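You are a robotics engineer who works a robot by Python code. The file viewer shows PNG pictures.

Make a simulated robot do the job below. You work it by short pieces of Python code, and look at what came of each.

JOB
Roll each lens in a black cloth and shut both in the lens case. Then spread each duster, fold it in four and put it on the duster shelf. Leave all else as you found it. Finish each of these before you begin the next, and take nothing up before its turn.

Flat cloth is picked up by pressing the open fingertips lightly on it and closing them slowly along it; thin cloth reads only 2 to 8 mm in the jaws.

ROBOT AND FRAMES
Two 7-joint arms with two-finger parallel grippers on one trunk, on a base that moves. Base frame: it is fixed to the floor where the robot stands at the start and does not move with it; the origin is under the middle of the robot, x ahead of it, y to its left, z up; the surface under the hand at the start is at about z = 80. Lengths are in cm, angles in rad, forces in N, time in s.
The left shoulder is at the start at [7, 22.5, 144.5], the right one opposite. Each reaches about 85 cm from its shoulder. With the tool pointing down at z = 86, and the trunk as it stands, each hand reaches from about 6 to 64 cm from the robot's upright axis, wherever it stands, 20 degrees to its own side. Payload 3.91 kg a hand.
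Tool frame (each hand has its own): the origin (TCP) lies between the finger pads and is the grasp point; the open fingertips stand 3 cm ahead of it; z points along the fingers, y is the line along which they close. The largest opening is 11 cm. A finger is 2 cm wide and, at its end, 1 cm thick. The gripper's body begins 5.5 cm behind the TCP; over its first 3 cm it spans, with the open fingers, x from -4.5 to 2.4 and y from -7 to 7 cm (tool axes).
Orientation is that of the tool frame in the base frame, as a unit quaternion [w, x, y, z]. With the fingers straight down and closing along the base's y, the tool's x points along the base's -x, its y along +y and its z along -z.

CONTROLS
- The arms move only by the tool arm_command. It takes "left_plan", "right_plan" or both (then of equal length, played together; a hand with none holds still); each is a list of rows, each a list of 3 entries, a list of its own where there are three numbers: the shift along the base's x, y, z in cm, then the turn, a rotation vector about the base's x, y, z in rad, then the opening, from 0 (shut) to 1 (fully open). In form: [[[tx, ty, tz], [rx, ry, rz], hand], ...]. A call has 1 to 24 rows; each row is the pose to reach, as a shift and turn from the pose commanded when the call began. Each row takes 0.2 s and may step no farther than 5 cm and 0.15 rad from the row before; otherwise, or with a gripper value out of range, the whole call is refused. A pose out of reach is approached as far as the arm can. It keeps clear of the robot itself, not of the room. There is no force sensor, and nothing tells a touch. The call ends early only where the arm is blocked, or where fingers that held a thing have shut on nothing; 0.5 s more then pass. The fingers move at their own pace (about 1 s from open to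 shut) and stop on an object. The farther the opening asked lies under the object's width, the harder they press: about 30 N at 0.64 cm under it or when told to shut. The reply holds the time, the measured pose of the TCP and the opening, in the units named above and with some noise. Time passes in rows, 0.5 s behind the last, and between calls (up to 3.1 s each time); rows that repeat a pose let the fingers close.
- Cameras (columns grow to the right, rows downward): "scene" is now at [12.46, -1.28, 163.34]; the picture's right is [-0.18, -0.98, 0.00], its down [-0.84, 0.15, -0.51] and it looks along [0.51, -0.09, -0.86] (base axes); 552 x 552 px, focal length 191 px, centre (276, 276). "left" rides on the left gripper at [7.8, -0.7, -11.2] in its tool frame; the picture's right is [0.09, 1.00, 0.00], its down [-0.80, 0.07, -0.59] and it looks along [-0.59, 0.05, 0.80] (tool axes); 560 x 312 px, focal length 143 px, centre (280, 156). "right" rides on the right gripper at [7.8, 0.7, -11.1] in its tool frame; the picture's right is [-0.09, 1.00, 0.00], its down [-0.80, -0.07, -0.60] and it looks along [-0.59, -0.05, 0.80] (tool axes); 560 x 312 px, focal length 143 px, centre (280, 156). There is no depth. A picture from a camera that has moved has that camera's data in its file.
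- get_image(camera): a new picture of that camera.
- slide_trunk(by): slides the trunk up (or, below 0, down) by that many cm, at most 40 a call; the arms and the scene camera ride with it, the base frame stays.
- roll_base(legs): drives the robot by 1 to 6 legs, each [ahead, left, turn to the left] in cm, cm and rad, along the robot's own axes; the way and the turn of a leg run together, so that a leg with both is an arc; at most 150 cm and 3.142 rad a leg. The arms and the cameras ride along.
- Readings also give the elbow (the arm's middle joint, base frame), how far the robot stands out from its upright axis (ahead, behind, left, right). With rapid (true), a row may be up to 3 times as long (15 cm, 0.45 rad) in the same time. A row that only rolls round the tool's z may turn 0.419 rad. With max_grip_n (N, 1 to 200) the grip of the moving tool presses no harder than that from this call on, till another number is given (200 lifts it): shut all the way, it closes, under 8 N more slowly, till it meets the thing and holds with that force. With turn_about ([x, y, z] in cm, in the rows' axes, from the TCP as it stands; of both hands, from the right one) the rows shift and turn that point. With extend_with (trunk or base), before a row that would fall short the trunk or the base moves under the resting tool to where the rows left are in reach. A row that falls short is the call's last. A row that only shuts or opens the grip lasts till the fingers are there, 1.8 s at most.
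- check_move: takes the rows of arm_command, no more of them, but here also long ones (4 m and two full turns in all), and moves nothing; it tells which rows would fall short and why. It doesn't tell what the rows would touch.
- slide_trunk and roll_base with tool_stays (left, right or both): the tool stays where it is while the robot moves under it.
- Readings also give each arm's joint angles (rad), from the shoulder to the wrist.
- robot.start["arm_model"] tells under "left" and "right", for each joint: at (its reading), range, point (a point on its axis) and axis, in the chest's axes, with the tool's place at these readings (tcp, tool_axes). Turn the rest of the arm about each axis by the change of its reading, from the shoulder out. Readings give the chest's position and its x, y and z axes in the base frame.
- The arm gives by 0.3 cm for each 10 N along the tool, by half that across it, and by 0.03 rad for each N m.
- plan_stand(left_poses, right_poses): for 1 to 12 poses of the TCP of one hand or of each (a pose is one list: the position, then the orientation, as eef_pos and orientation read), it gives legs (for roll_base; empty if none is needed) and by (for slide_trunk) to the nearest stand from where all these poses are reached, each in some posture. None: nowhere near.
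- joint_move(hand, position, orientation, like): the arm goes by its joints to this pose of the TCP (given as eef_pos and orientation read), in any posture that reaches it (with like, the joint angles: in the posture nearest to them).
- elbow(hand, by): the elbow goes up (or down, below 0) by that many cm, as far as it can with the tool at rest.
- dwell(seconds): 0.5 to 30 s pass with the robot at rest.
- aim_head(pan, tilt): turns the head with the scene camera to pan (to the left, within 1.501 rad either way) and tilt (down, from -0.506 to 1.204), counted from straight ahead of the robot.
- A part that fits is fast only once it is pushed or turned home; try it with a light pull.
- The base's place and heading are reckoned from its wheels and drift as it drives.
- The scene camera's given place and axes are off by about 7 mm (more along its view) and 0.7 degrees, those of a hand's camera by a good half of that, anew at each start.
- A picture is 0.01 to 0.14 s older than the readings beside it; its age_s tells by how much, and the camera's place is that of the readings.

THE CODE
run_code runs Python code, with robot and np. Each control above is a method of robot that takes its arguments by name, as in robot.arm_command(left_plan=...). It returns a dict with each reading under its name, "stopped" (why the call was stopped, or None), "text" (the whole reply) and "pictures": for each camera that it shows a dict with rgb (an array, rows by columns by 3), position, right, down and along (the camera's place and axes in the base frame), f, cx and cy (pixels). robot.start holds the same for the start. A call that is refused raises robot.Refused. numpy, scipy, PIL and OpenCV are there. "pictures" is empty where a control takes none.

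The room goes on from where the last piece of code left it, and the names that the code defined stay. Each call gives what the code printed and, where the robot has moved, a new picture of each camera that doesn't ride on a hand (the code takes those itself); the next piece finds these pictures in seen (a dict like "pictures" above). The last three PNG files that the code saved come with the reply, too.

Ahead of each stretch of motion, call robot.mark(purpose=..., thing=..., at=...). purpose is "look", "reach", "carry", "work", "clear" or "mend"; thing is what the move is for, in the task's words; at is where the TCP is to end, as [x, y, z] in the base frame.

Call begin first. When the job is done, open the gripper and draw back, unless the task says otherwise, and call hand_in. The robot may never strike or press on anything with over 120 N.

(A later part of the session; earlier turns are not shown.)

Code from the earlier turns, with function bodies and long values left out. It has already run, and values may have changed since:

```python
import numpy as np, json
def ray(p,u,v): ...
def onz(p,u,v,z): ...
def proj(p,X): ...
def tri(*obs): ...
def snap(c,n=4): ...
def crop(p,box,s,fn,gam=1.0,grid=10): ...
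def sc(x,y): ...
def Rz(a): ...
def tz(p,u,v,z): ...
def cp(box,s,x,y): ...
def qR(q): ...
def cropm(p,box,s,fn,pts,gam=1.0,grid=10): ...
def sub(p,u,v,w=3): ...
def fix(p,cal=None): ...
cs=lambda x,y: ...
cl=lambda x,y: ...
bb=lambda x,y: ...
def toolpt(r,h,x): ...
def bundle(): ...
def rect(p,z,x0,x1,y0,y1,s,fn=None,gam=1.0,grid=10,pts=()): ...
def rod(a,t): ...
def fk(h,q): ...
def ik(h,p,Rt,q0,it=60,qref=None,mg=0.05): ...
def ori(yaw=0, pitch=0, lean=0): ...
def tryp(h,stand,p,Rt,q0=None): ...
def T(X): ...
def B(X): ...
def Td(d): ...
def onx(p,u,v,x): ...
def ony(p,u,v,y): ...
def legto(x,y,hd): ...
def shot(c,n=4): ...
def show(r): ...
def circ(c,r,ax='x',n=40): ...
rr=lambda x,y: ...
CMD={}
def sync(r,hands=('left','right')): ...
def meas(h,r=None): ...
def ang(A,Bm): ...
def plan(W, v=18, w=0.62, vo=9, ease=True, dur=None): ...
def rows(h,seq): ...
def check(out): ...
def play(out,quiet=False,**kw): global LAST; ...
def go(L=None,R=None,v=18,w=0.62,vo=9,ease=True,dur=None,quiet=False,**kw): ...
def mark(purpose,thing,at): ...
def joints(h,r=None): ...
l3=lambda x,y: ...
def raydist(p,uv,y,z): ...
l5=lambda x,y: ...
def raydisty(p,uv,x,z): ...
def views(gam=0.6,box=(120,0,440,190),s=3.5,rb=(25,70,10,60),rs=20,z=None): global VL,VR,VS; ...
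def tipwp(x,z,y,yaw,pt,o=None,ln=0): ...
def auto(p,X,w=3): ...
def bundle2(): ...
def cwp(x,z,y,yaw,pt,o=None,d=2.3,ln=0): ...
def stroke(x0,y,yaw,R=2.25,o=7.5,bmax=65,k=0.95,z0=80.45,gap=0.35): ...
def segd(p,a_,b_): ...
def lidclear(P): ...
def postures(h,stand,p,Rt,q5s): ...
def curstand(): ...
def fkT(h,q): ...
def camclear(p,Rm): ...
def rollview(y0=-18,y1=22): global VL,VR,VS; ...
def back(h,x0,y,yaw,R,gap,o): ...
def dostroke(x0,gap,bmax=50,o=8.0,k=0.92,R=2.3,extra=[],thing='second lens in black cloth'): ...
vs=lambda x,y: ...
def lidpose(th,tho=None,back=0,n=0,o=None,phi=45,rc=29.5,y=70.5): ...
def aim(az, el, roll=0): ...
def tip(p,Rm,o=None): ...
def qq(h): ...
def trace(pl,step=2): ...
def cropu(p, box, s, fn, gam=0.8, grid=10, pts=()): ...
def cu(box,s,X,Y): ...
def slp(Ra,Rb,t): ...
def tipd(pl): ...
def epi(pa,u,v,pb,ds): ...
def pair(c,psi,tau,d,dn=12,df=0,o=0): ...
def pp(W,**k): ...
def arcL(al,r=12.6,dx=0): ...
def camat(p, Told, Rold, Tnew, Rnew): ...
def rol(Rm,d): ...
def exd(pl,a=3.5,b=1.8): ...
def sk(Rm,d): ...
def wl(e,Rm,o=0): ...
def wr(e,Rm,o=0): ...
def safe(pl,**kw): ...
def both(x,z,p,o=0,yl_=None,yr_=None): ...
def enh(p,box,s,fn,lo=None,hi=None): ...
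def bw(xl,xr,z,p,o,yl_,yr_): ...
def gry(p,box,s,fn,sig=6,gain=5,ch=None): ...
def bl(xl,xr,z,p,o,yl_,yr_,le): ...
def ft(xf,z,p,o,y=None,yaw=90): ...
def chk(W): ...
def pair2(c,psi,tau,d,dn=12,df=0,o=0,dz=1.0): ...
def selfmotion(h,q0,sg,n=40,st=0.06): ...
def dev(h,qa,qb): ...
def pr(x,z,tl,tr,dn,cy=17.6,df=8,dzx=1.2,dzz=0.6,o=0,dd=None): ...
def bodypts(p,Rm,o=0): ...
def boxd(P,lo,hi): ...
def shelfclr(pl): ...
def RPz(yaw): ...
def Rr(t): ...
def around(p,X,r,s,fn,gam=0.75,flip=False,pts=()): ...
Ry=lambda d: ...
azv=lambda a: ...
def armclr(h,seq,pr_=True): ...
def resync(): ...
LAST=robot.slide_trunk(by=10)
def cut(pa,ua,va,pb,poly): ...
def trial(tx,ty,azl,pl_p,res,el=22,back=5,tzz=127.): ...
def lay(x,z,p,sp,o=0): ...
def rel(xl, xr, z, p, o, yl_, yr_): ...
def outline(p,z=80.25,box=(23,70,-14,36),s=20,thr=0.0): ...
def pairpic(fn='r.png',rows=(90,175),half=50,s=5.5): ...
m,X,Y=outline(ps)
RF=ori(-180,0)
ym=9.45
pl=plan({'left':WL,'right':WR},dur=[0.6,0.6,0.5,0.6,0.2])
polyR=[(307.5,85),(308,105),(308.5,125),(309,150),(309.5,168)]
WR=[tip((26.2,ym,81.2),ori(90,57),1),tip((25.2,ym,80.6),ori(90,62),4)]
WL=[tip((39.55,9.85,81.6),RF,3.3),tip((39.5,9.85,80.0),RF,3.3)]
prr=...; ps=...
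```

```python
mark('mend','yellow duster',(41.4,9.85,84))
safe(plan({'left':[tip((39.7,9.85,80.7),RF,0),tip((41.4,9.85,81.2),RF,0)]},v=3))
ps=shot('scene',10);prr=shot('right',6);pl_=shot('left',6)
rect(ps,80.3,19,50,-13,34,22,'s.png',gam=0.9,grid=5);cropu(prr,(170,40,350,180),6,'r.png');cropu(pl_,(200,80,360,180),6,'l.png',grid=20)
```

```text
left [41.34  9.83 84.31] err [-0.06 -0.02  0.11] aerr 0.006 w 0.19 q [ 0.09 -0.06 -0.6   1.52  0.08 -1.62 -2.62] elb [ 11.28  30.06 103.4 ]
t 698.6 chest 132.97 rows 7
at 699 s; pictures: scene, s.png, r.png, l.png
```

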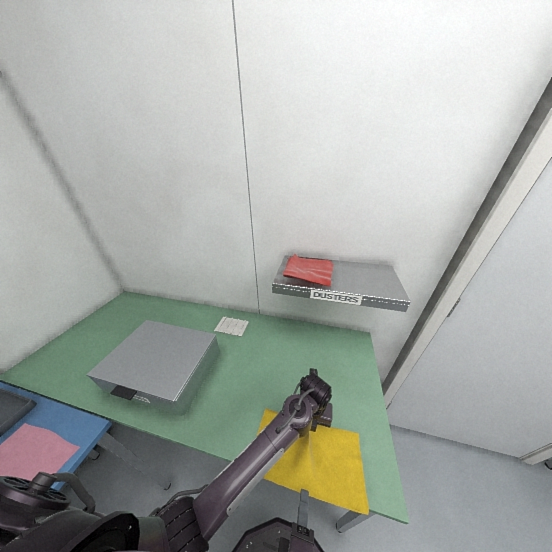

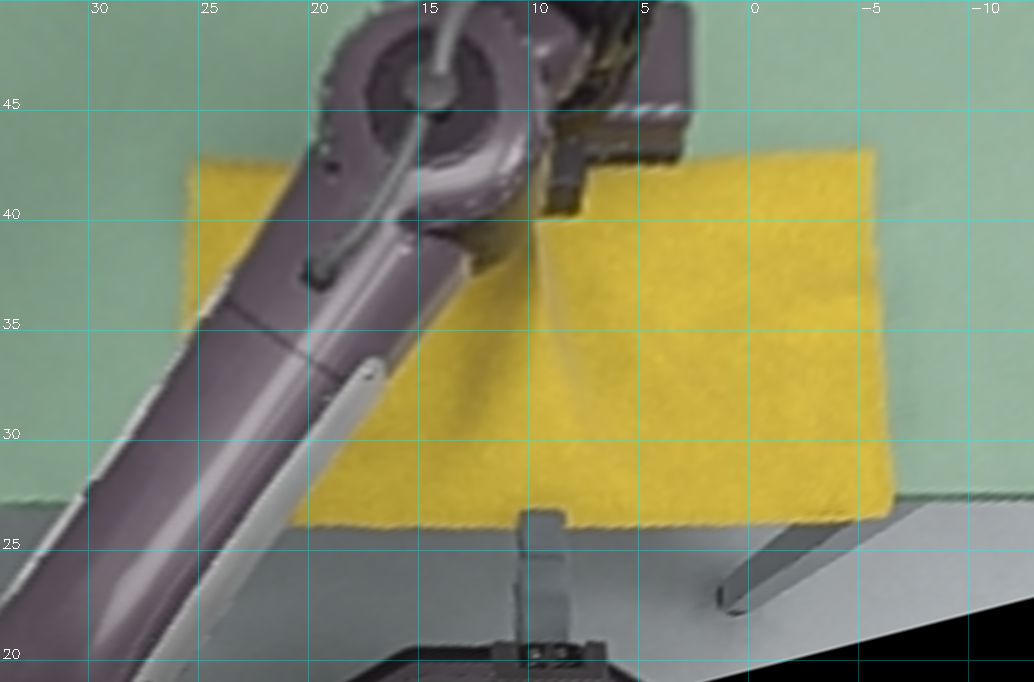

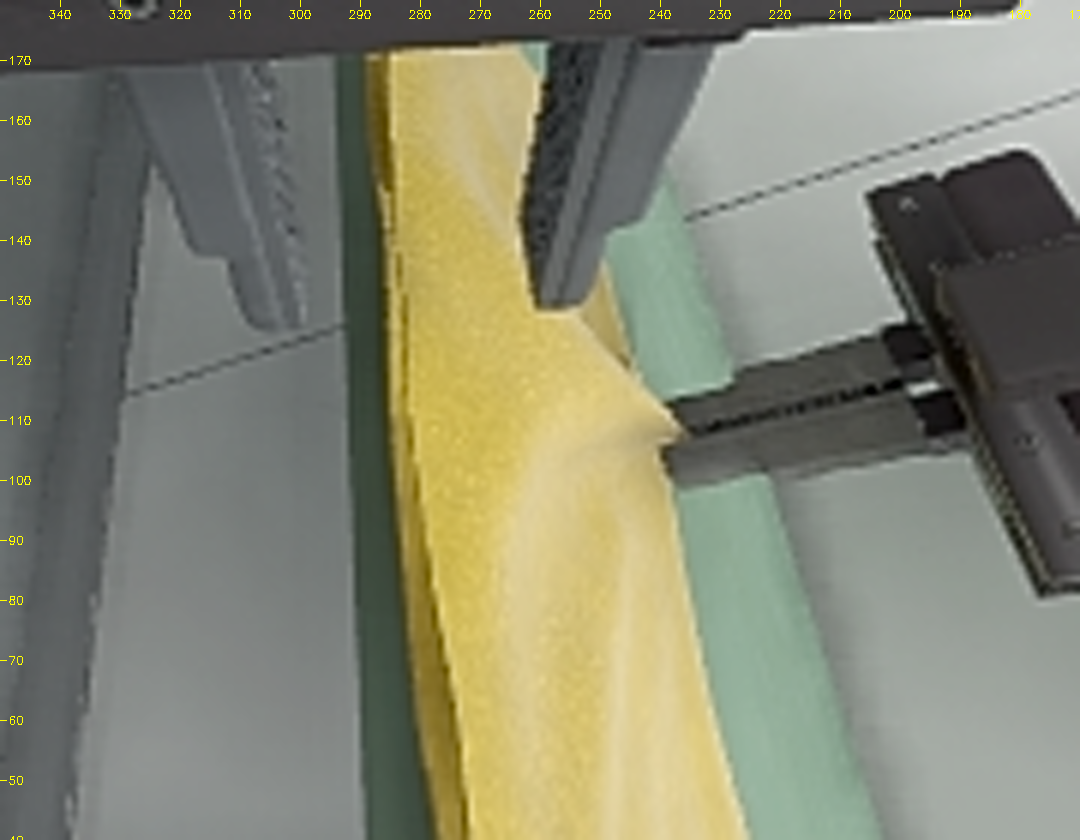

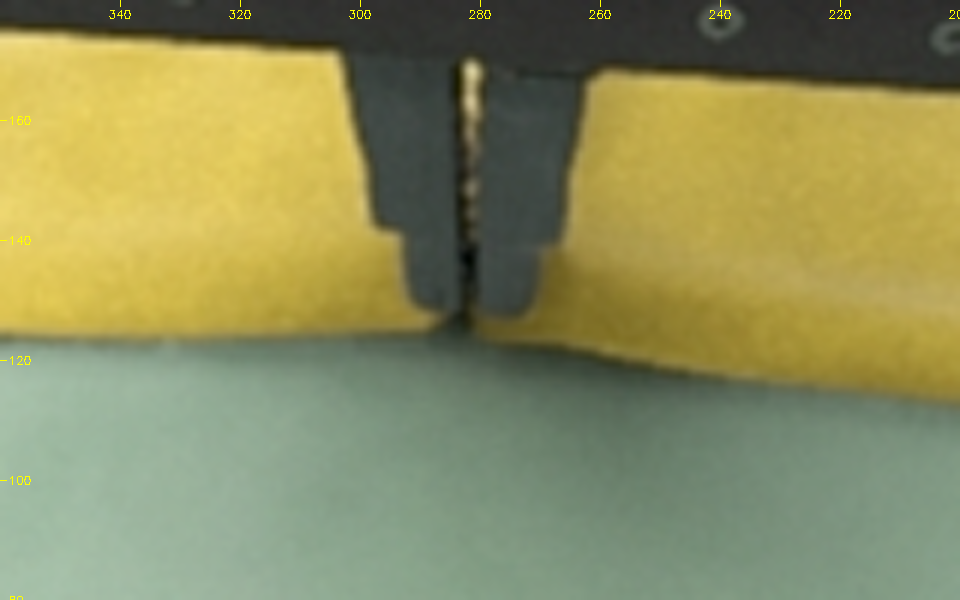

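```python
ym=9.65
def lf(xL,zL,p,o):
    a=np.radians(p);return tip((xL+o/2*np.cos(a),ym,zL+o/2*np.sin(a)),ori(90,p),o)
WR=[lf(26.9,78.5,64,4),lf(27.1,80.1,65,3.3),lf(27.2,81.0,65,2.8),lf(28.2,81.15,65,2.2)]
mark('reach','yellow duster',lf(28.3,81.3,65,0)[0])
if safe(plan({'right':WR},dur=[0.6,0.5,0.3,0.4])):
    prr=shot('right',6);cropu(prr,(220,70,330,180),9,'r.png')
    ps=shot('scene',10);rect(ps,80.8,19,50,-13,34,22,'s.png',gam=0.9,grid=5)
```

```text
right [25.92  9.59 83.51] err [-0.02 -0.06  0.1 ] aerr 0.002 w 2.21 q [-0.44  0.19 -1.19  1.57  1.19  0.   -1.38] elb [ -4.99 -15.94 105.7 ]
t 701.1 chest 132.97 rows 11
at 701 s; pictures: scene, r.png, s.png
```

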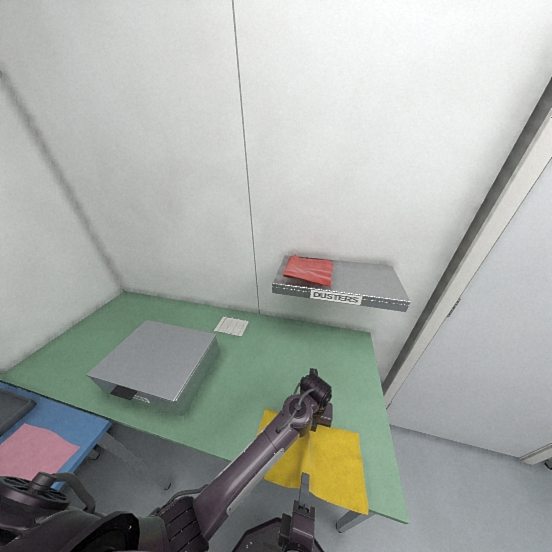

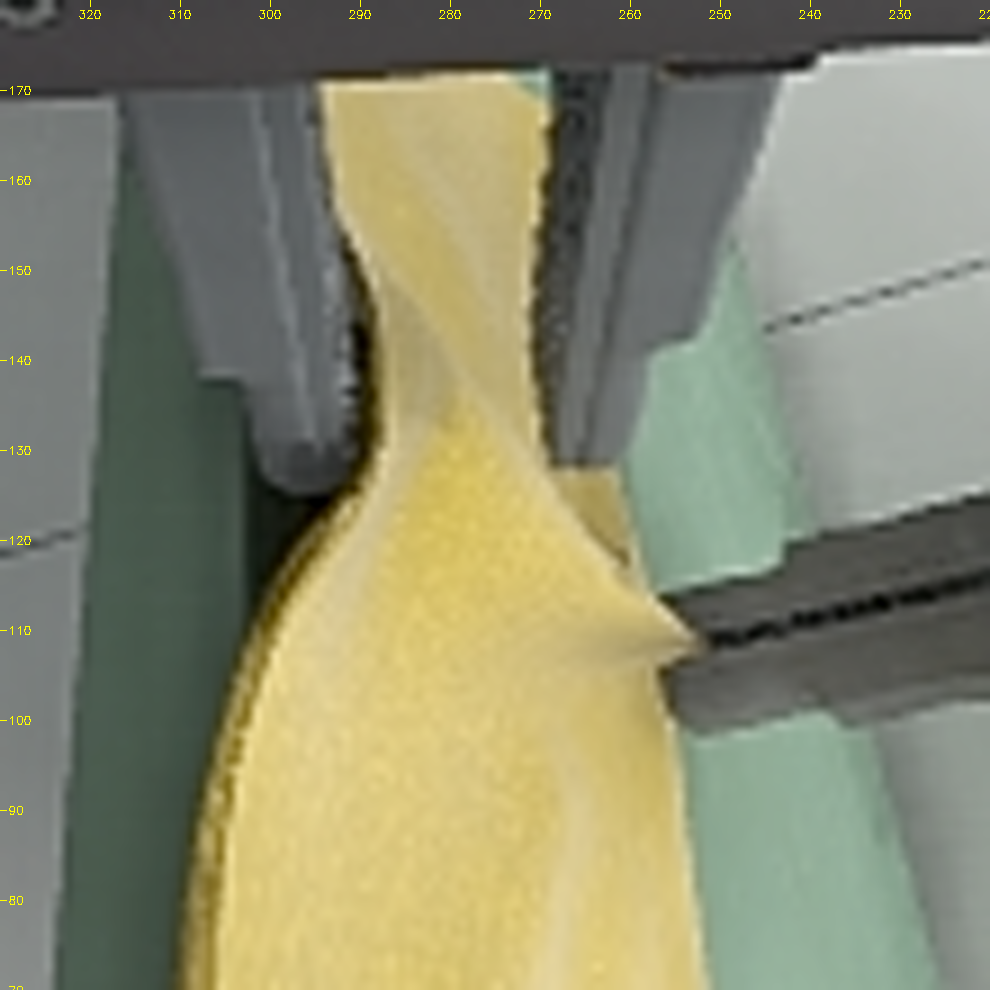

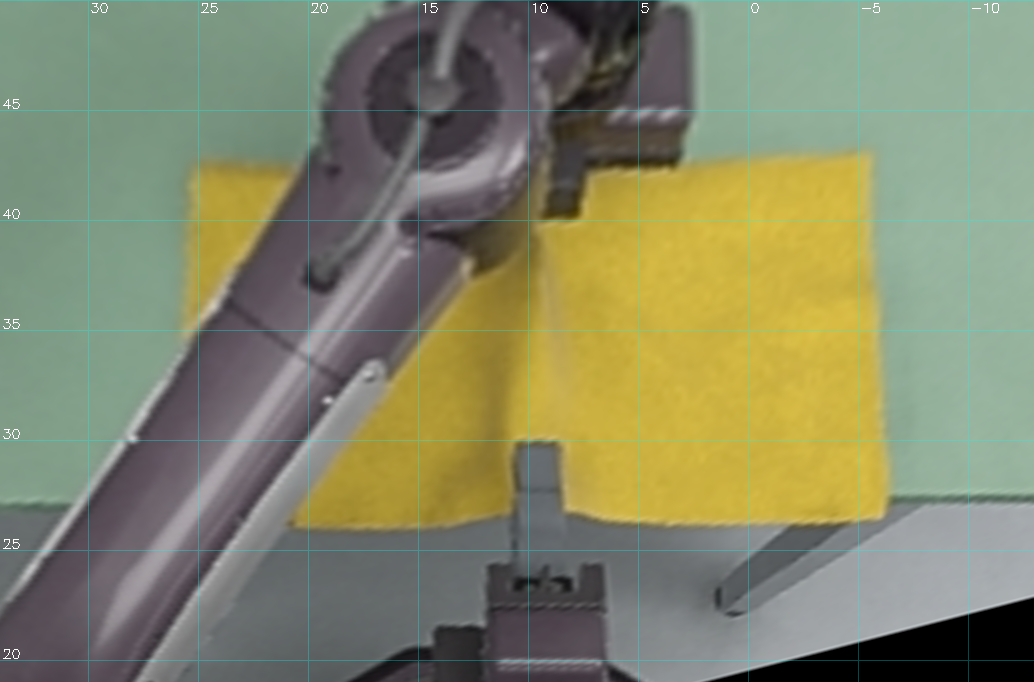

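```python
play(plan({'right':[lf(28.55,81.2,65,1.4),lf(28.55,81.3,65,0),lf(28.55,81.3,65,0)]},dur=[0.4,0.6,0.2],ease=False))
prr=shot('right',6);cropu(prr,(220,70,330,180),9,'r.png')
ps=shot('scene',10);crop(ps,(330,130,552,440),3.4,'s.png',grid=20)
# door frame beside the shelf
print(LAST['stands out'])
```

```text
right [25.81  9.62 82.68] err [-0.02 -0.03  0.11] aerr 0.004 w 0.32 q [-0.43  0.18 -1.18  1.53  1.18  0.01 -1.36] elb [ -4.9  -15.67 105.6 ]
t 702.5 chest 132.97 rows 6
[52.0, 26.0, 29.0, 33.0]
at 703 s; pictures: scene, r.png, s.png
```

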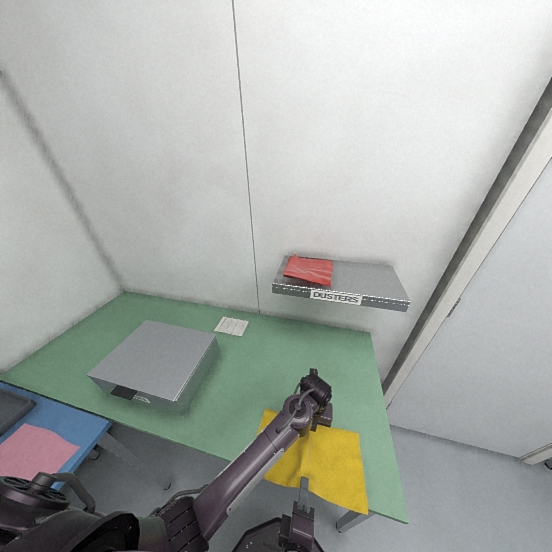

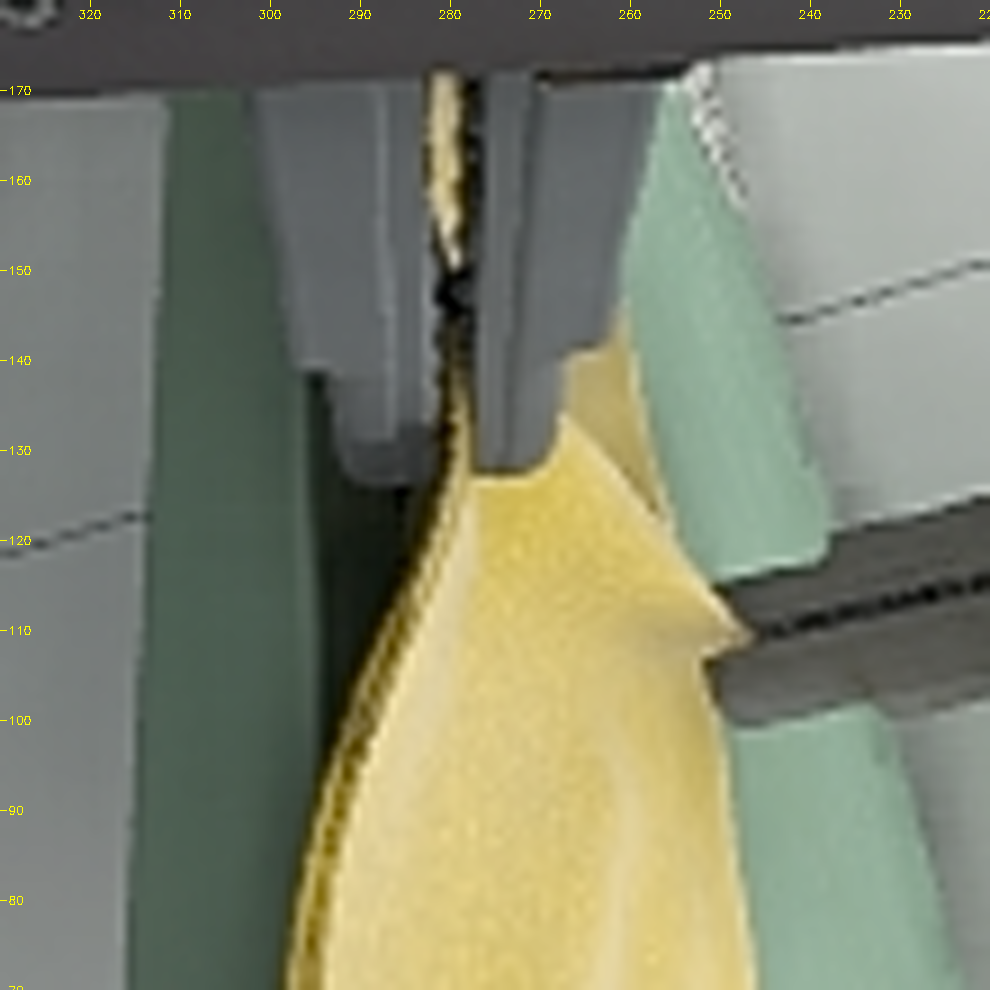

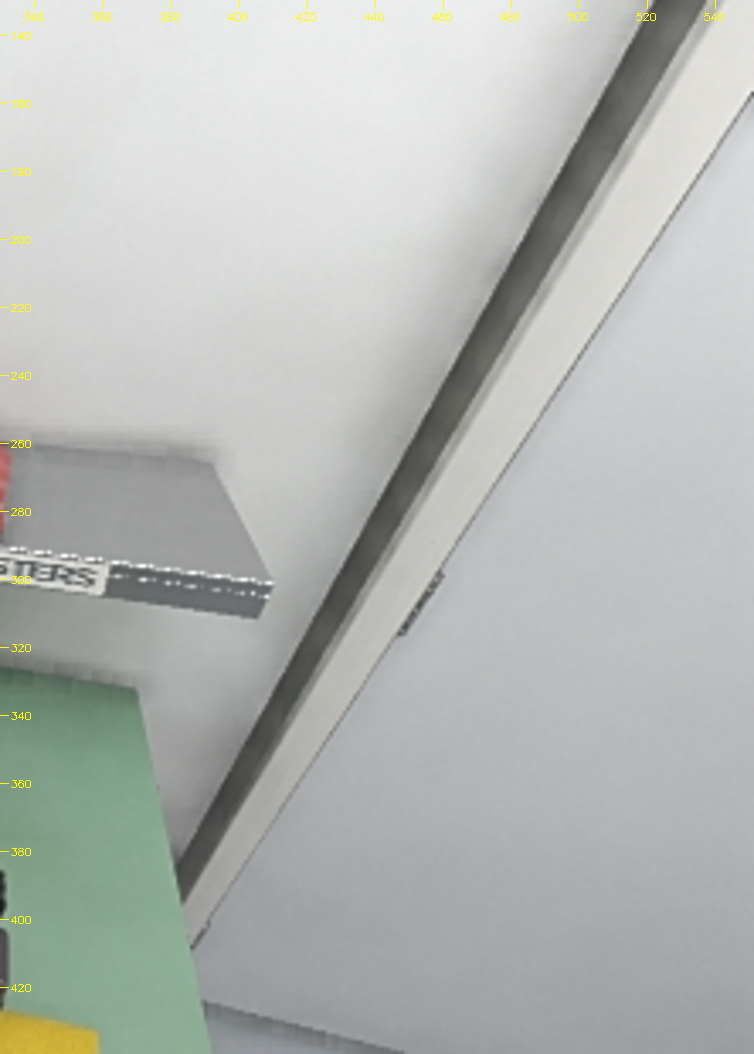

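```python
a=onx(ps,440,278,87.5);print('frame at wall',a,onx(ps,484,202,87.5))
yf=a[1];print('frame front',ony(ps,452,278,yf),ony(ps,499,202,yf))
print('shelf corners',tz(ps,392.5,265.5,117.8),tz(ps,409.5,300.5,117.8))
d=13.4
def stands(cy,stand):
    out=[]
    for w,q0l,q0r in [(pr(84,135.5,58,36,42,cy=cy,dzx=0.6,dzz=0.8),None,None),(pr(74.2,128,67,56,34,cy=cy),None,None),(pr(66.2,119.9,82,82,40,cy=cy,dzx=1.4,dzz=0.1),None,None)]:
        s=''
        for h,ww in zip(('left','right'),w):
            best=None
            for q0 in ([0.5,0.3,-0.5,1.5,0.3,-1.2,-1.3],[1.8,0.4,-1.7,1.4,-1,-0.5,-0.7],[1.2,0.3,-1.2,1.5,0,-1,0],[2.2,0.5,-2.5,2.0,0.1,-1.2,0.7]):
                q,ep,er,P=tryp(h,stand,ww[0],ww[1],np.array(q0))
                if best is None or ep+20*er<best[0]-0.02: best=(ep+20*er,q,P)
            s+=' %s %.1f %s'%(h[0],best[0],best[1].round(1))
        out.append(s)
    return out
for cy,st in [(17.6,(10.5,17.3,0,135)),(-2,(5,2.5,0,135)),(-2,(5,2.5,0,143)),(-2,(7,5.5,0,140)),(-2,(8.5,8,0,140)),(-2,(5,2.5,0.15,140))]:
    print(cy,st);[print('  ',s) for s in stands(cy,st)]
w=pr(84,135.5,58,36,42,cy=-2,dzx=0.6,dzz=0.8)[1];P=bodypts(*w);print(P.min(0),P.max(0))
```

```text
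frame at wall [ 87.5  -31.57 115.15] [ 87.5  -32.17 142.56]
frame front [ 81.93 -31.57 118.77] [ 81.17 -31.57 143.85]
shelf corners [ 88.6  -14.73 117.8 ] [ 66.84 -14.56 117.8 ]
17.6 (10.5, 17.3, 0, 135)
    l 0.0 [ 1.1 -0.  -0.2  1.4 -0.8 -1.4 -0.6] r 0.0 [ 1.5 -0.2  0.9  0.7 -1.4 -1.7 -2.2]
    l 0.0 [ 0.7  0.3 -0.4  2.  -0.7 -1.3 -0.4] r 0.0 [ 0.9  0.5 -0.3  1.8 -1.3 -0.6 -1.4]
    l 0.0 [ 0.2  0.4 -0.8  2.2  0.8 -0.8 -1.6] r 0.0 [ 0.2  0.9 -0.4  2.2 -0.3 -0.3 -2.1]
-2 (5, 2.5, 0, 135)
    l 0.0 [ 1.3 -0.  -0.4  1.1 -0.6 -1.2 -0.6] r 0.0 [ 1.6  0.   0.7  0.3 -0.8 -1.4 -2.7]
    l 0.0 [ 0.9  0.3 -0.7  1.7 -0.5 -1.2 -0.4] r 0.0 [ 1.   0.5 -0.3  1.6 -1.3 -0.5 -1.6]
    l 0.0 [ 0.5  0.4 -1.   2.   0.8 -0.9 -1.4] r 0.0 [ 0.3  0.9 -0.4  2.  -0.3 -0.1 -2. ]
-2 (5, 2.5, 0, 143)
    l 0.0 [ 1.1  0.1 -0.5  1.2 -0.5 -1.1 -0.6] r 0.0 [ 1.5  0.   0.6  0.4 -1.  -1.3 -2.6]
    l 0.0 [ 0.8  0.4 -0.9  1.7 -0.2 -1.1 -0.5] r 0.0 [ 0.8  0.6 -0.4  1.6 -1.  -0.4 -1.7]
    l 0.0 [ 0.3  0.3 -0.9  1.8  0.7 -0.6 -1.4] r 0.0 [ 0.3  0.9 -0.6  1.9 -0.1  0.  -2.2]
-2 (7, 5.5, 0, 140)
    l 0.0 [ 1.1 -0.  -0.5  1.2 -0.5 -1.2 -0.6] r 0.0 [ 1.5  0.1  0.6  0.3 -1.2 -1.3 -2.4]
    l 0.0 [ 0.9  0.3 -0.9  1.8 -0.3 -1.2 -0.4] r 0.0 [ 0.8  0.6 -0.3  1.7 -1.2 -0.4 -1.6]
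    l 0.0 [ 0.3  0.2 -1.   1.9  0.9 -0.7 -1.5] r 0.0 [ 0.1  1.  -0.4  2.  -0.2  0.  -2.1]
-2 (8.5, 8, 0, 140)
    l 0.0 [ 1.1 -0.  -0.6  1.2 -0.5 -1.2 -0.5] r 0.0 [ 1.5  0.2  0.6  0.3 -1.4 -1.3 -2.2]
    l 0.0 [ 1.   0.3 -1.   1.8 -0.3 -1.3 -0.3] r 0.0 [ 0.7  0.7 -0.2  1.7 -1.2 -0.3 -1.6]
    l 0.0 [ 0.3  0.1 -1.   1.9  1.  -0.6 -1.6] r 0.0 [ 0.   1.1 -0.3  2.  -0.1  0.1 -2.1]
-2 (5, 2.5, 0.15, 140)
    l 0.0 [ 1.3 -0.2 -0.5  0.9 -0.5 -1.  -0.7] r 0.0 [ 1.5  0.2  0.6  0.4 -1.4 -1.2 -2.2]
    l 0.0 [ 0.9  0.2 -0.9  1.6 -0.2 -1.1 -0.5] r 0.0 [ 0.7  0.8 -0.2  1.8 -1.1 -0.4 -1.6]
    l 0.0 [ 0.5  0.2 -1.1  1.8  0.7 -0.7 -1.3] r 0.0 [-0.1  1.1 -0.3  2.1 -0.  -0.  -2. ]
[ 67.18 -27.51 134.87] [ 86.7   -7.96 155.74]
at 703 s; pictures: none, as the robot has not moved
```

```python
tl=CMD['left'][0]+3*CMD['left'][1][:,2];tr=CMD['right'][0]+3*CMD['right'][1][:,2];print(tl,tr,np.linalg.norm(tl-tr))
def P2(x,y,z,psi,tau,dd,dn,df=0,dz=1.0): return pair2((x,y,z),psi,tau,dd,dn=dn,df=df,dz=dz)
W=[P2(35.6,9.75,87,0,0,12.9,46,dz=0.4),P2(38,9.7,97.5,0,0,13.1,32,dz=0.8),P2(39.5,9.3,99.8,30,10,13.2,24,df=2),P2(42,8.5,104,68,32,13.3,16,df=5),P2(47,7,112,88,58,13.3,16,df=8),P2(50,6,119,90,60,13.3,24,df=8)]
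pl=pp(W,v=[8,13,13,13,15,15],w=0.6)
print(len(pl['left']),check(pl))
print([round(np.linalg.norm(a[0]+3*a[1][:,2]-b[0]-3*b[1][:,2]),1).item() for a,b in zip(pl['left'],pl['right'])])
def gap(a,b):
    A=bodypts(*a);Bp=bodypts(*b);return np.linalg.norm(A[:,None]-Bp[None],axis=2).min()
print([round(gap(a,b),1).item() for a,b in zip(pl['left'],pl['right'])])
crop(ps,(320,495,385,545),12,'s.png',grid=10)
```

```text
[41.4   9.85 81.2 ] [28.55  9.65 81.3 ] 12.851945378035191
30 left hand would fall short: row 8, 9, 10, 11, 12 (row 8: the arm would meet the robot's body; short by 1.4 cm and 0.0 rad; another posture of the arm reaches the last pose; with extend_with the robot looks for a place from which the rows are in reach)
right hand would fall short: row 6, 7, 8, 9, 10, 11, 12, 13, 14, 15, 16, 17, 18, 19, 20, 21, 22, 23, 24 (row 6: the arm would meet the robot's body; short by 0.9 cm and 0.017 rad; another posture of the arm reaches the last pose; with extend_with the robot looks for a place from which the rows are in reach)
[12.9, 12.9, 12.9, 12.9, 12.9, 12.9, 13.0, 13.2, 13.3, 13.2, 12.9, 12.7, 12.7, 13.0, 13.2, 13.2, 13.2, 13.1, 13.1, 13.1, 13.3, 13.4, 13.4, 13.3, 13.3, 13.3, 13.3, 13.3, 13.3, 13.3]
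[10.9, 10.9, 10.8, 10.6, 9.9, 9.2, 8.7, 8.3, 7.8, 7.1, 6.5, 6.1, 5.9, 6.0, 6.0, 5.8, 5.6, 5.4, 5.3, 5.2, 5.3, 5.4, 5.5, 5.6, 5.7, 5.8, 6.1, 6.7, 7.2, 7.3]
at 703 s; pictures: scene, s.png
```

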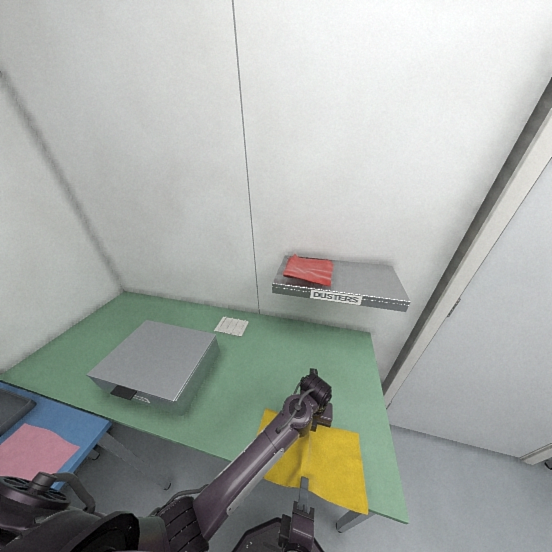

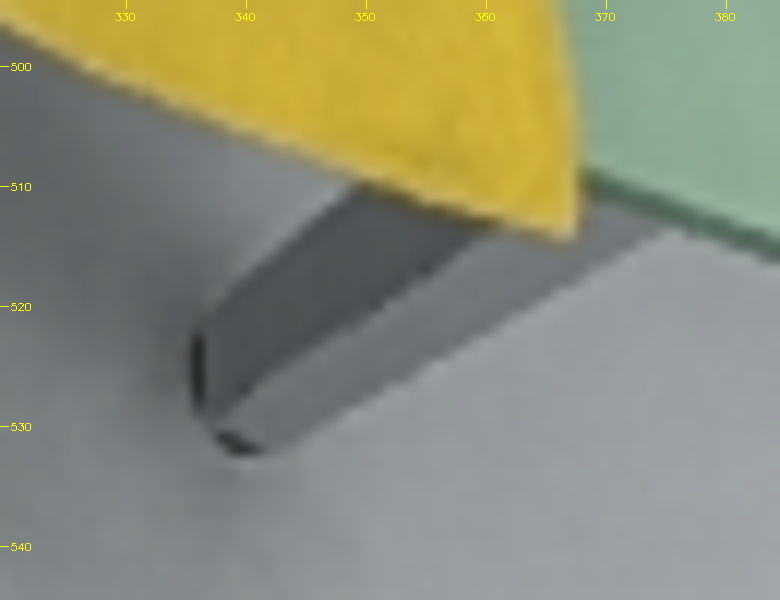

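```python
print('leg',tz(ps,336,529.5,0),tz(ps,335.5,521.5,0),tz(ps,342,532.5,0))
opts={
'a':[P2(37,9.75,87,0,0,12.9,50,dz=0.4),P2(43,9.7,97.5,0,0,13.1,38,dz=0.8),P2(45,9.3,99.8,30,10,13.2,28,df=2),P2(47,8.5,104,68,32,13.3,18,df=5),P2(50,7,112,88,58,13.3,18,df=8),P2(52,6,119,90,60,13.3,24,df=8)],
'b':[P2(36.5,9.3,87,4,0,12.9,50,dz=0.4),P2(41,7,97,18,4,13.1,38,dz=0.8),P2(43,6,100,42,14,13.2,30,df=2),P2(46,6,104,70,34,13.3,22,df=5),P2(50,6,112,88,58,13.3,20,df=8),P2(52,6,119,90,60,13.3,26,df=8)],
'c':[P2(37.5,9.3,87,3,0,12.9,48,dz=0.4),P2(44,7,97,14,4,13.1,34,dz=0.8),P2(47,6,100,40,14,13.2,28,df=2),P2(49,6,104,70,36,13.3,22,df=5),P2(52,6,112,88,60,13.3,20,df=8),P2(53,6,119,90,62,13.3,26,df=8)]}
for k,W in opts.items():
    pl=pp(W,v=[8,13,13,13,15,15],w=0.6);print(k,len(pl['left']),check(pl))
```

```text
leg [ 31.03 -10.82   0.  ] [ 33.48 -10.59   0.  ] [ 30.85 -13.65   0.  ]
a 30 right hand would fall short: row 7, 8, 9, 10, 11, 12, 13, 14, 15, 16, 17, 18, 19, 20, 21, 22, 23, 24 (row 7: the arm would meet the robot's body; short by 4.8 cm and 0.052 rad; another posture of the arm reaches the last pose; with extend_with the robot looks for a place from which the rows are in reach)
b 27 right hand would fall short: row 7, 8, 9, 10, 11, 12, 13, 14, 15, 16, 17, 18, 19, 20, 21, 22, 23, 24 (row 7: the arm would meet the robot's body; short by 0.7 cm and 0.017 rad; another posture of the arm reaches the last pose; with extend_with the robot looks for a place from which the rows are in reach)
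c 28 left hand would fall short: row 23, 24 (row 23: the arm would meet the robot's body; short by 2.6 cm and 0.017 rad; another posture of the arm reaches the last pose; with extend_with the robot looks for a place from which the rows are in reach)
right hand would fall short: row 7, 8, 9, 10, 11, 12, 13, 14, 15, 16, 17, 18, 19, 20, 21, 22, 23, 24 (row 7: the arm would meet the robot's body; short by 0.5 cm and 0.017 rad; another posture of the arm reaches the last pose; with extend_with the robot looks for a place from which the rows are in reach)
at 703 s; pictures: scene
```

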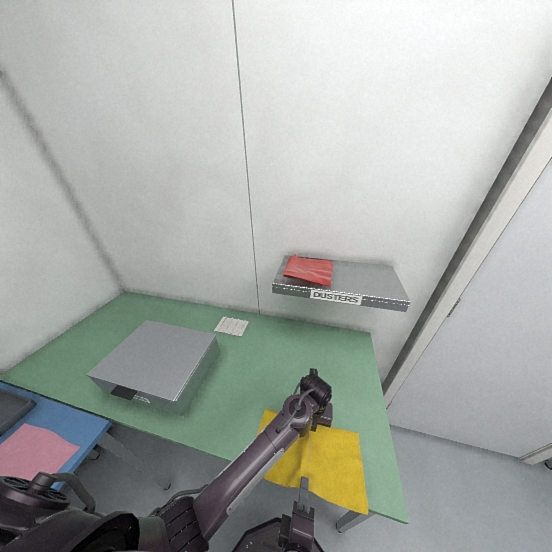

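```python
W=[P2(35.6,9.75,87,0,0,12.9,46,dz=0.4),P2(38,9.7,97.5,0,0,13.1,32,dz=0.8)]
pl=pp(W,v=[8,13],w=0.6);print(len(pl['left']))
print('both',check(pl));print('right only',check({'right':pl['right']}));print('left only',check({'left':pl['left']}))
for dn in (40,50,60):
    W=[P2(35.3,9.75,87,0,0,12.9,(65+dn)/2,dz=0.4),P2(36,9.7,97.5,0,0,13.1,dn,dz=0.8)]
    pl=pp(W,v=[8,13],w=0.6);print(dn,len(pl['left']),check(pl))
print(fkT('left',qq('left'))[2].round(1));print(fkT('right',qq('right'))[2].round(1))
```

```text
11
both left hand would fall short: row 10, 11 (row 10: the arm would meet the robot's body; short by 0.5 cm and 0.0 rad; another posture of the arm reaches the last pose; with extend_with the robot looks for a place from which the rows are in reach)
right hand would fall short: row 7, 8, 9, 10, 11 (row 7: the arm would meet the robot's body; short by 0.6 cm and 0.017 rad; the last pose is in reach with the trunk moved by -30.0 cm; with extend_with the robot looks for a place from which the rows are in reach)
right only right hand would fall short: row 7, 8, 9, 10, 11 (row 7: the arm would meet the robot's body; short by 0.6 cm and 0.017 rad; the last pose is in reach with the trunk moved by -30.0 cm; with extend_with the robot looks for a place from which the rows are in reach)
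left only left hand would fall short: row 10, 11 (row 10: the arm would meet the robot's body; short by 0.5 cm and 0.0 rad; another posture of the arm reaches the last pose; with extend_with the robot looks for a place from which the rows are in reach)
40 11 left hand would fall short: row 10, 11 (row 10: joint 6 at its end (1 is at the shoulder); short by 1.0 cm and 0.0 rad; another posture of the arm reaches the last pose; with extend_with the robot looks for a place from which the rows are in reach)
right hand would fall short: row 8, 9, 10, 11 (row 8: the arm would meet the robot's body; short by 1.2 cm and 0.017 rad; the last pose is in reach with the trunk moved by 5.0 cm; with extend_with the robot looks for a place from which the rows are in reach)
50 11 left hand would fall short: row 10, 11 (row 10: joint 6 at its end (1 is at the shoulder); short by 1.0 cm and 0.0 rad; another posture of the arm reaches the last pose; with extend_with the robot looks for a place from which the rows are in reach)
right hand would fall short: row 9, 10, 11 (row 9: the arm would meet the robot's body; short by 2.4 cm and 0.017 rad; the last pose is in reach with the trunk moved by 5.0 cm; with extend_with the robot looks for a place from which the rows are in reach)
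60 11 left hand would fall short: row 10, 11 (row 10: joint 6 at its end (1 is at the shoulder); short by 1.0 cm and 0.0 rad; another posture of the arm reaches the last pose; with extend_with the robot looks for a place from which the rows are in reach)
right hand would fall short: row 10, 11 (row 10: the arm would meet the robot's body; short by 2.1 cm and 0.0 rad; the last pose is in reach with the trunk moved by 5.0 cm; with extend_with the robot looks for a place from which the rows are in reach)
[[  7.   25.9 133. ]
 [  7.   32.9 133. ]
 [  7.8  32.3 124.1]
 [ 11.3  30.  103.4]
 [ 34.7  13.6 103.1]
 [ 41.2   9.8 103.5]
 [ 41.2   9.8  98. ]]
[[  6.9  -5.1 133. ]
 [  6.8 -12.1 133. ]
 [  3.1 -13.7 125. ]
 [ -5.  -15.7 105.6]
 [  1.6   9.6  94. ]
 [  8.4   9.6  90.8]
 [ 13.4   9.6  88.5]]
at 703 s; pictures: scene
```

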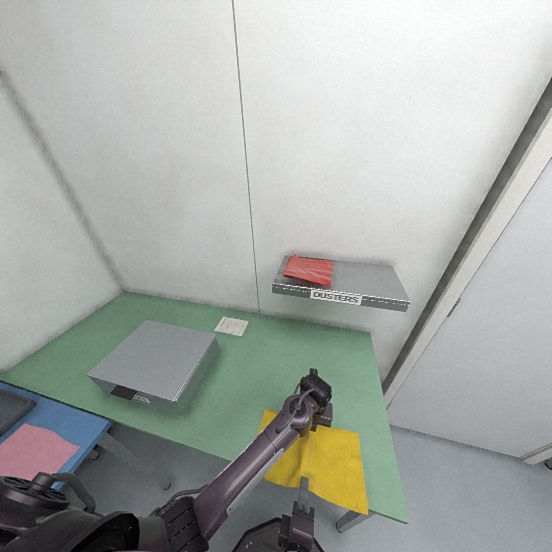

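```python
mark('work','yellow duster',(41.4,9.85,95))
LAST=robot.slide_trunk(by=10.5);resync()
ps=shot('scene',8);prr=shot('right',6);pl_=shot('left',6)
crop(ps,(230,370,400,540),6,'s.png',grid=20);cropu(prr,(140,0,420,180),4,'r.png',grid=20);cropu(pl_,(140,20,420,180),4,'l.png',grid=20)
print(LAST['trunk travel left (down, up)'])
```

```text
None [  0.3   10.38  -0.01 143.44] [41.39  9.77 94.71] 0.19 [25.86  9.57 93.12] 0.32
[-93.0, 1.0]
at 704 s; pictures: scene, s.png, r.png, l.png
```

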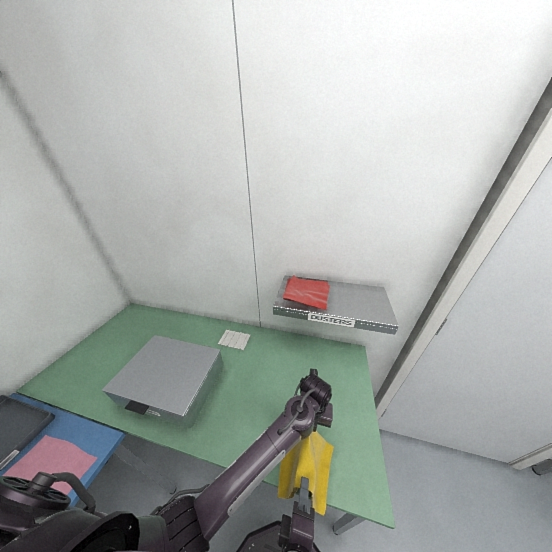

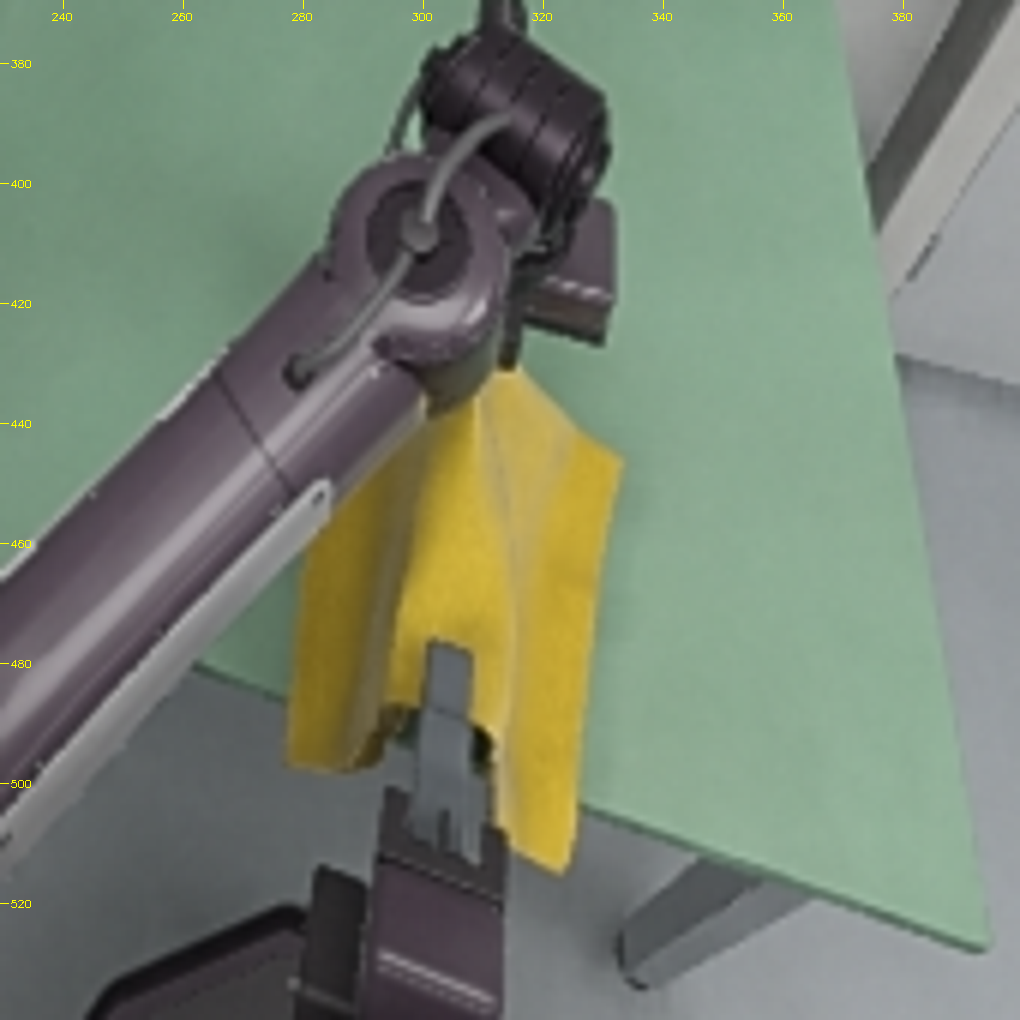

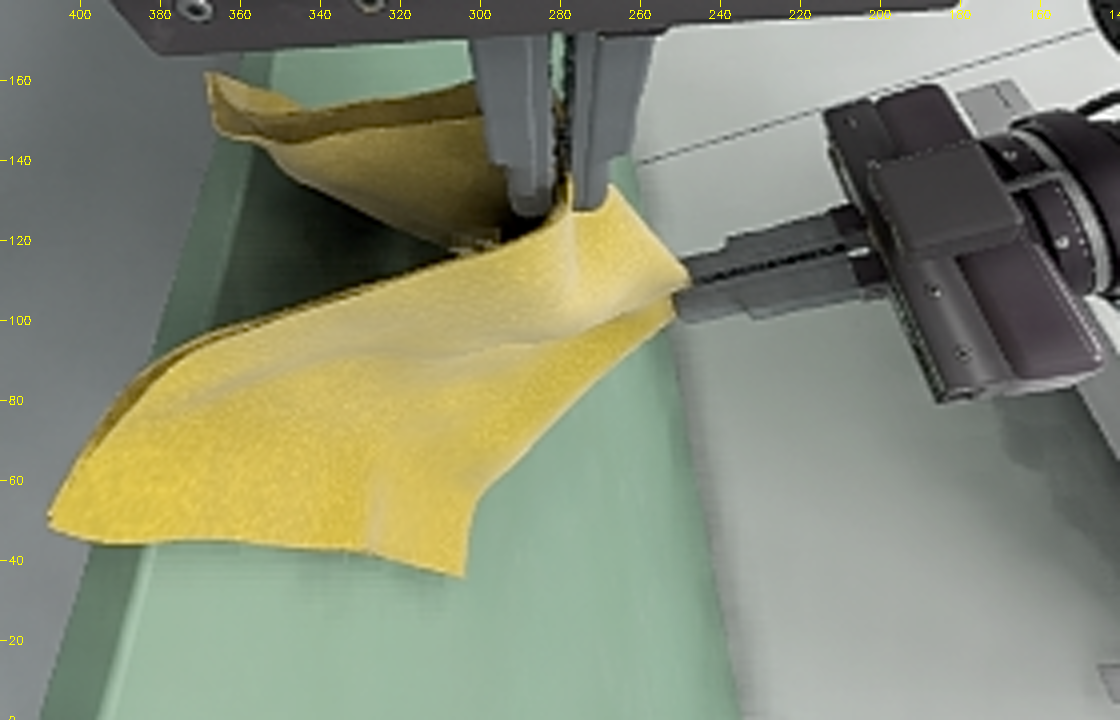

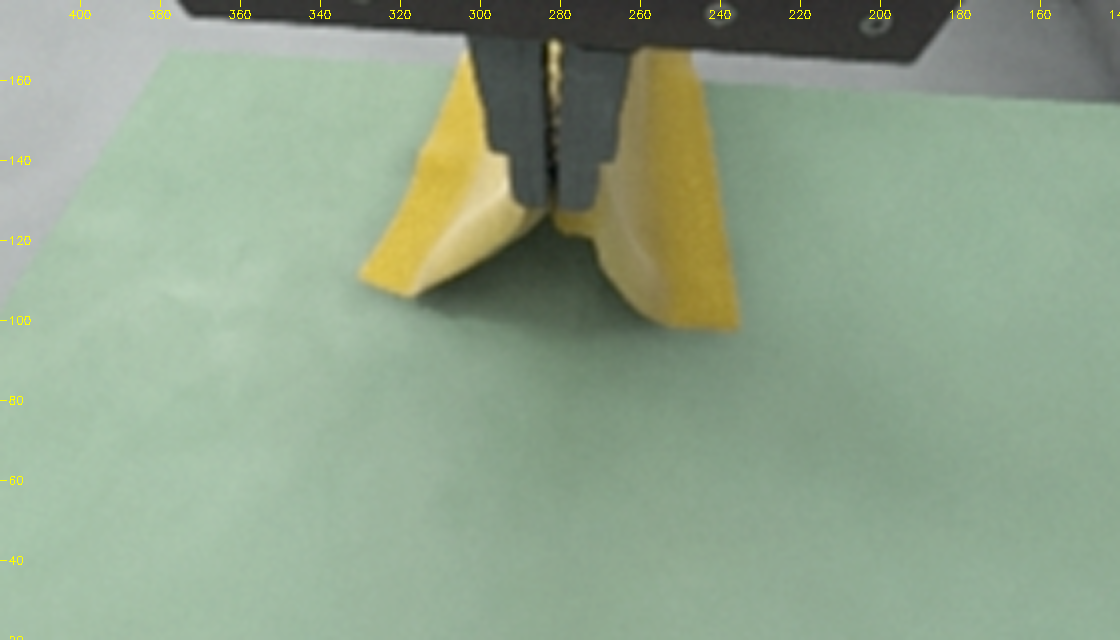

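```python
opts={
'a':[P2(36,9.7,97.5,4,0,13.0,46,dz=0.7),P2(37.5,8.5,100,30,10,13.2,32,df=2),P2(41,7,104,68,32,13.3,18,df=5),P2(47,6,112,88,60,13.3,16,df=8),P2(51,6,119,90,62,13.3,24,df=8)],
'b':[P2(36,9.5,97.5,8,2,13.0,48,dz=0.7),P2(37.5,7.5,100,38,12,13.2,36,df=2),P2(42,5,104,72,34,13.3,26,df=5),P2(48,4,112,88,60,13.3,22,df=8),P2(52,4,119,90,62,13.3,28,df=8)],
'c':[P2(36,9.5,97.5,8,2,13.0,48,dz=0.7),P2(38,9.5,100,38,12,13.2,34,df=2),P2(43,9.5,104,72,34,13.3,20,df=5),P2(50,9,112,88,62,13.3,12,df=8),P2(54,8,120,90,64,13.3,22,df=8)]}
for k,W in opts.items():
    pl=pp(W,v=[8,13,13,15,15],w=0.6);print(k,len(pl['left']),check(pl))
```

```text
a 25 every row is in reach
b 25 every row is in reach
c 25 every row is in reach
at 704 s; pictures: scene
```

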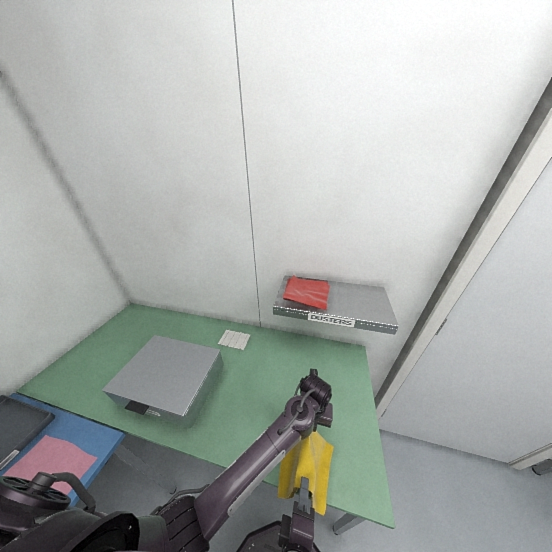

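```python
W=[P2(36,9.5,97.5,8,2,13.0,48,dz=0.7),P2(37.5,7.5,100,38,12,13.15,36,df=2),P2(42,5,104,72,34,13.2,26,df=5),P2(47,4,114,88,56,13.2,24,df=8),P2(50,4,128,90,62,13.2,30,df=8)]
pl=pp(W,v=[8,13,13,15,16],w=0.6)
mark('carry','yellow duster',W[-1][0][0])
safe(pl)
ps=shot('scene',8);prr=shot('right',6);pl_=shot('left',6)
crop(ps,(260,240,430,420),6,'s.png',grid=20);crop(prr,(0,0,560,312),2,'r.png',grid=50);crop(pl_,(0,0,560,312),2,'l.png',gam=0.8,grid=50)
```

```text
NOT PLAYED: left hand would fall short: row 22, 23, 24 (row 22: the arm would meet the robot's body; short by 1.7 cm and 0.017 rad; another posture of the arm reaches the last pose; with extend_with the robot looks for a place from which the rows are in reach)
at 704 s; pictures: scene, s.png, r.png, l.png
```

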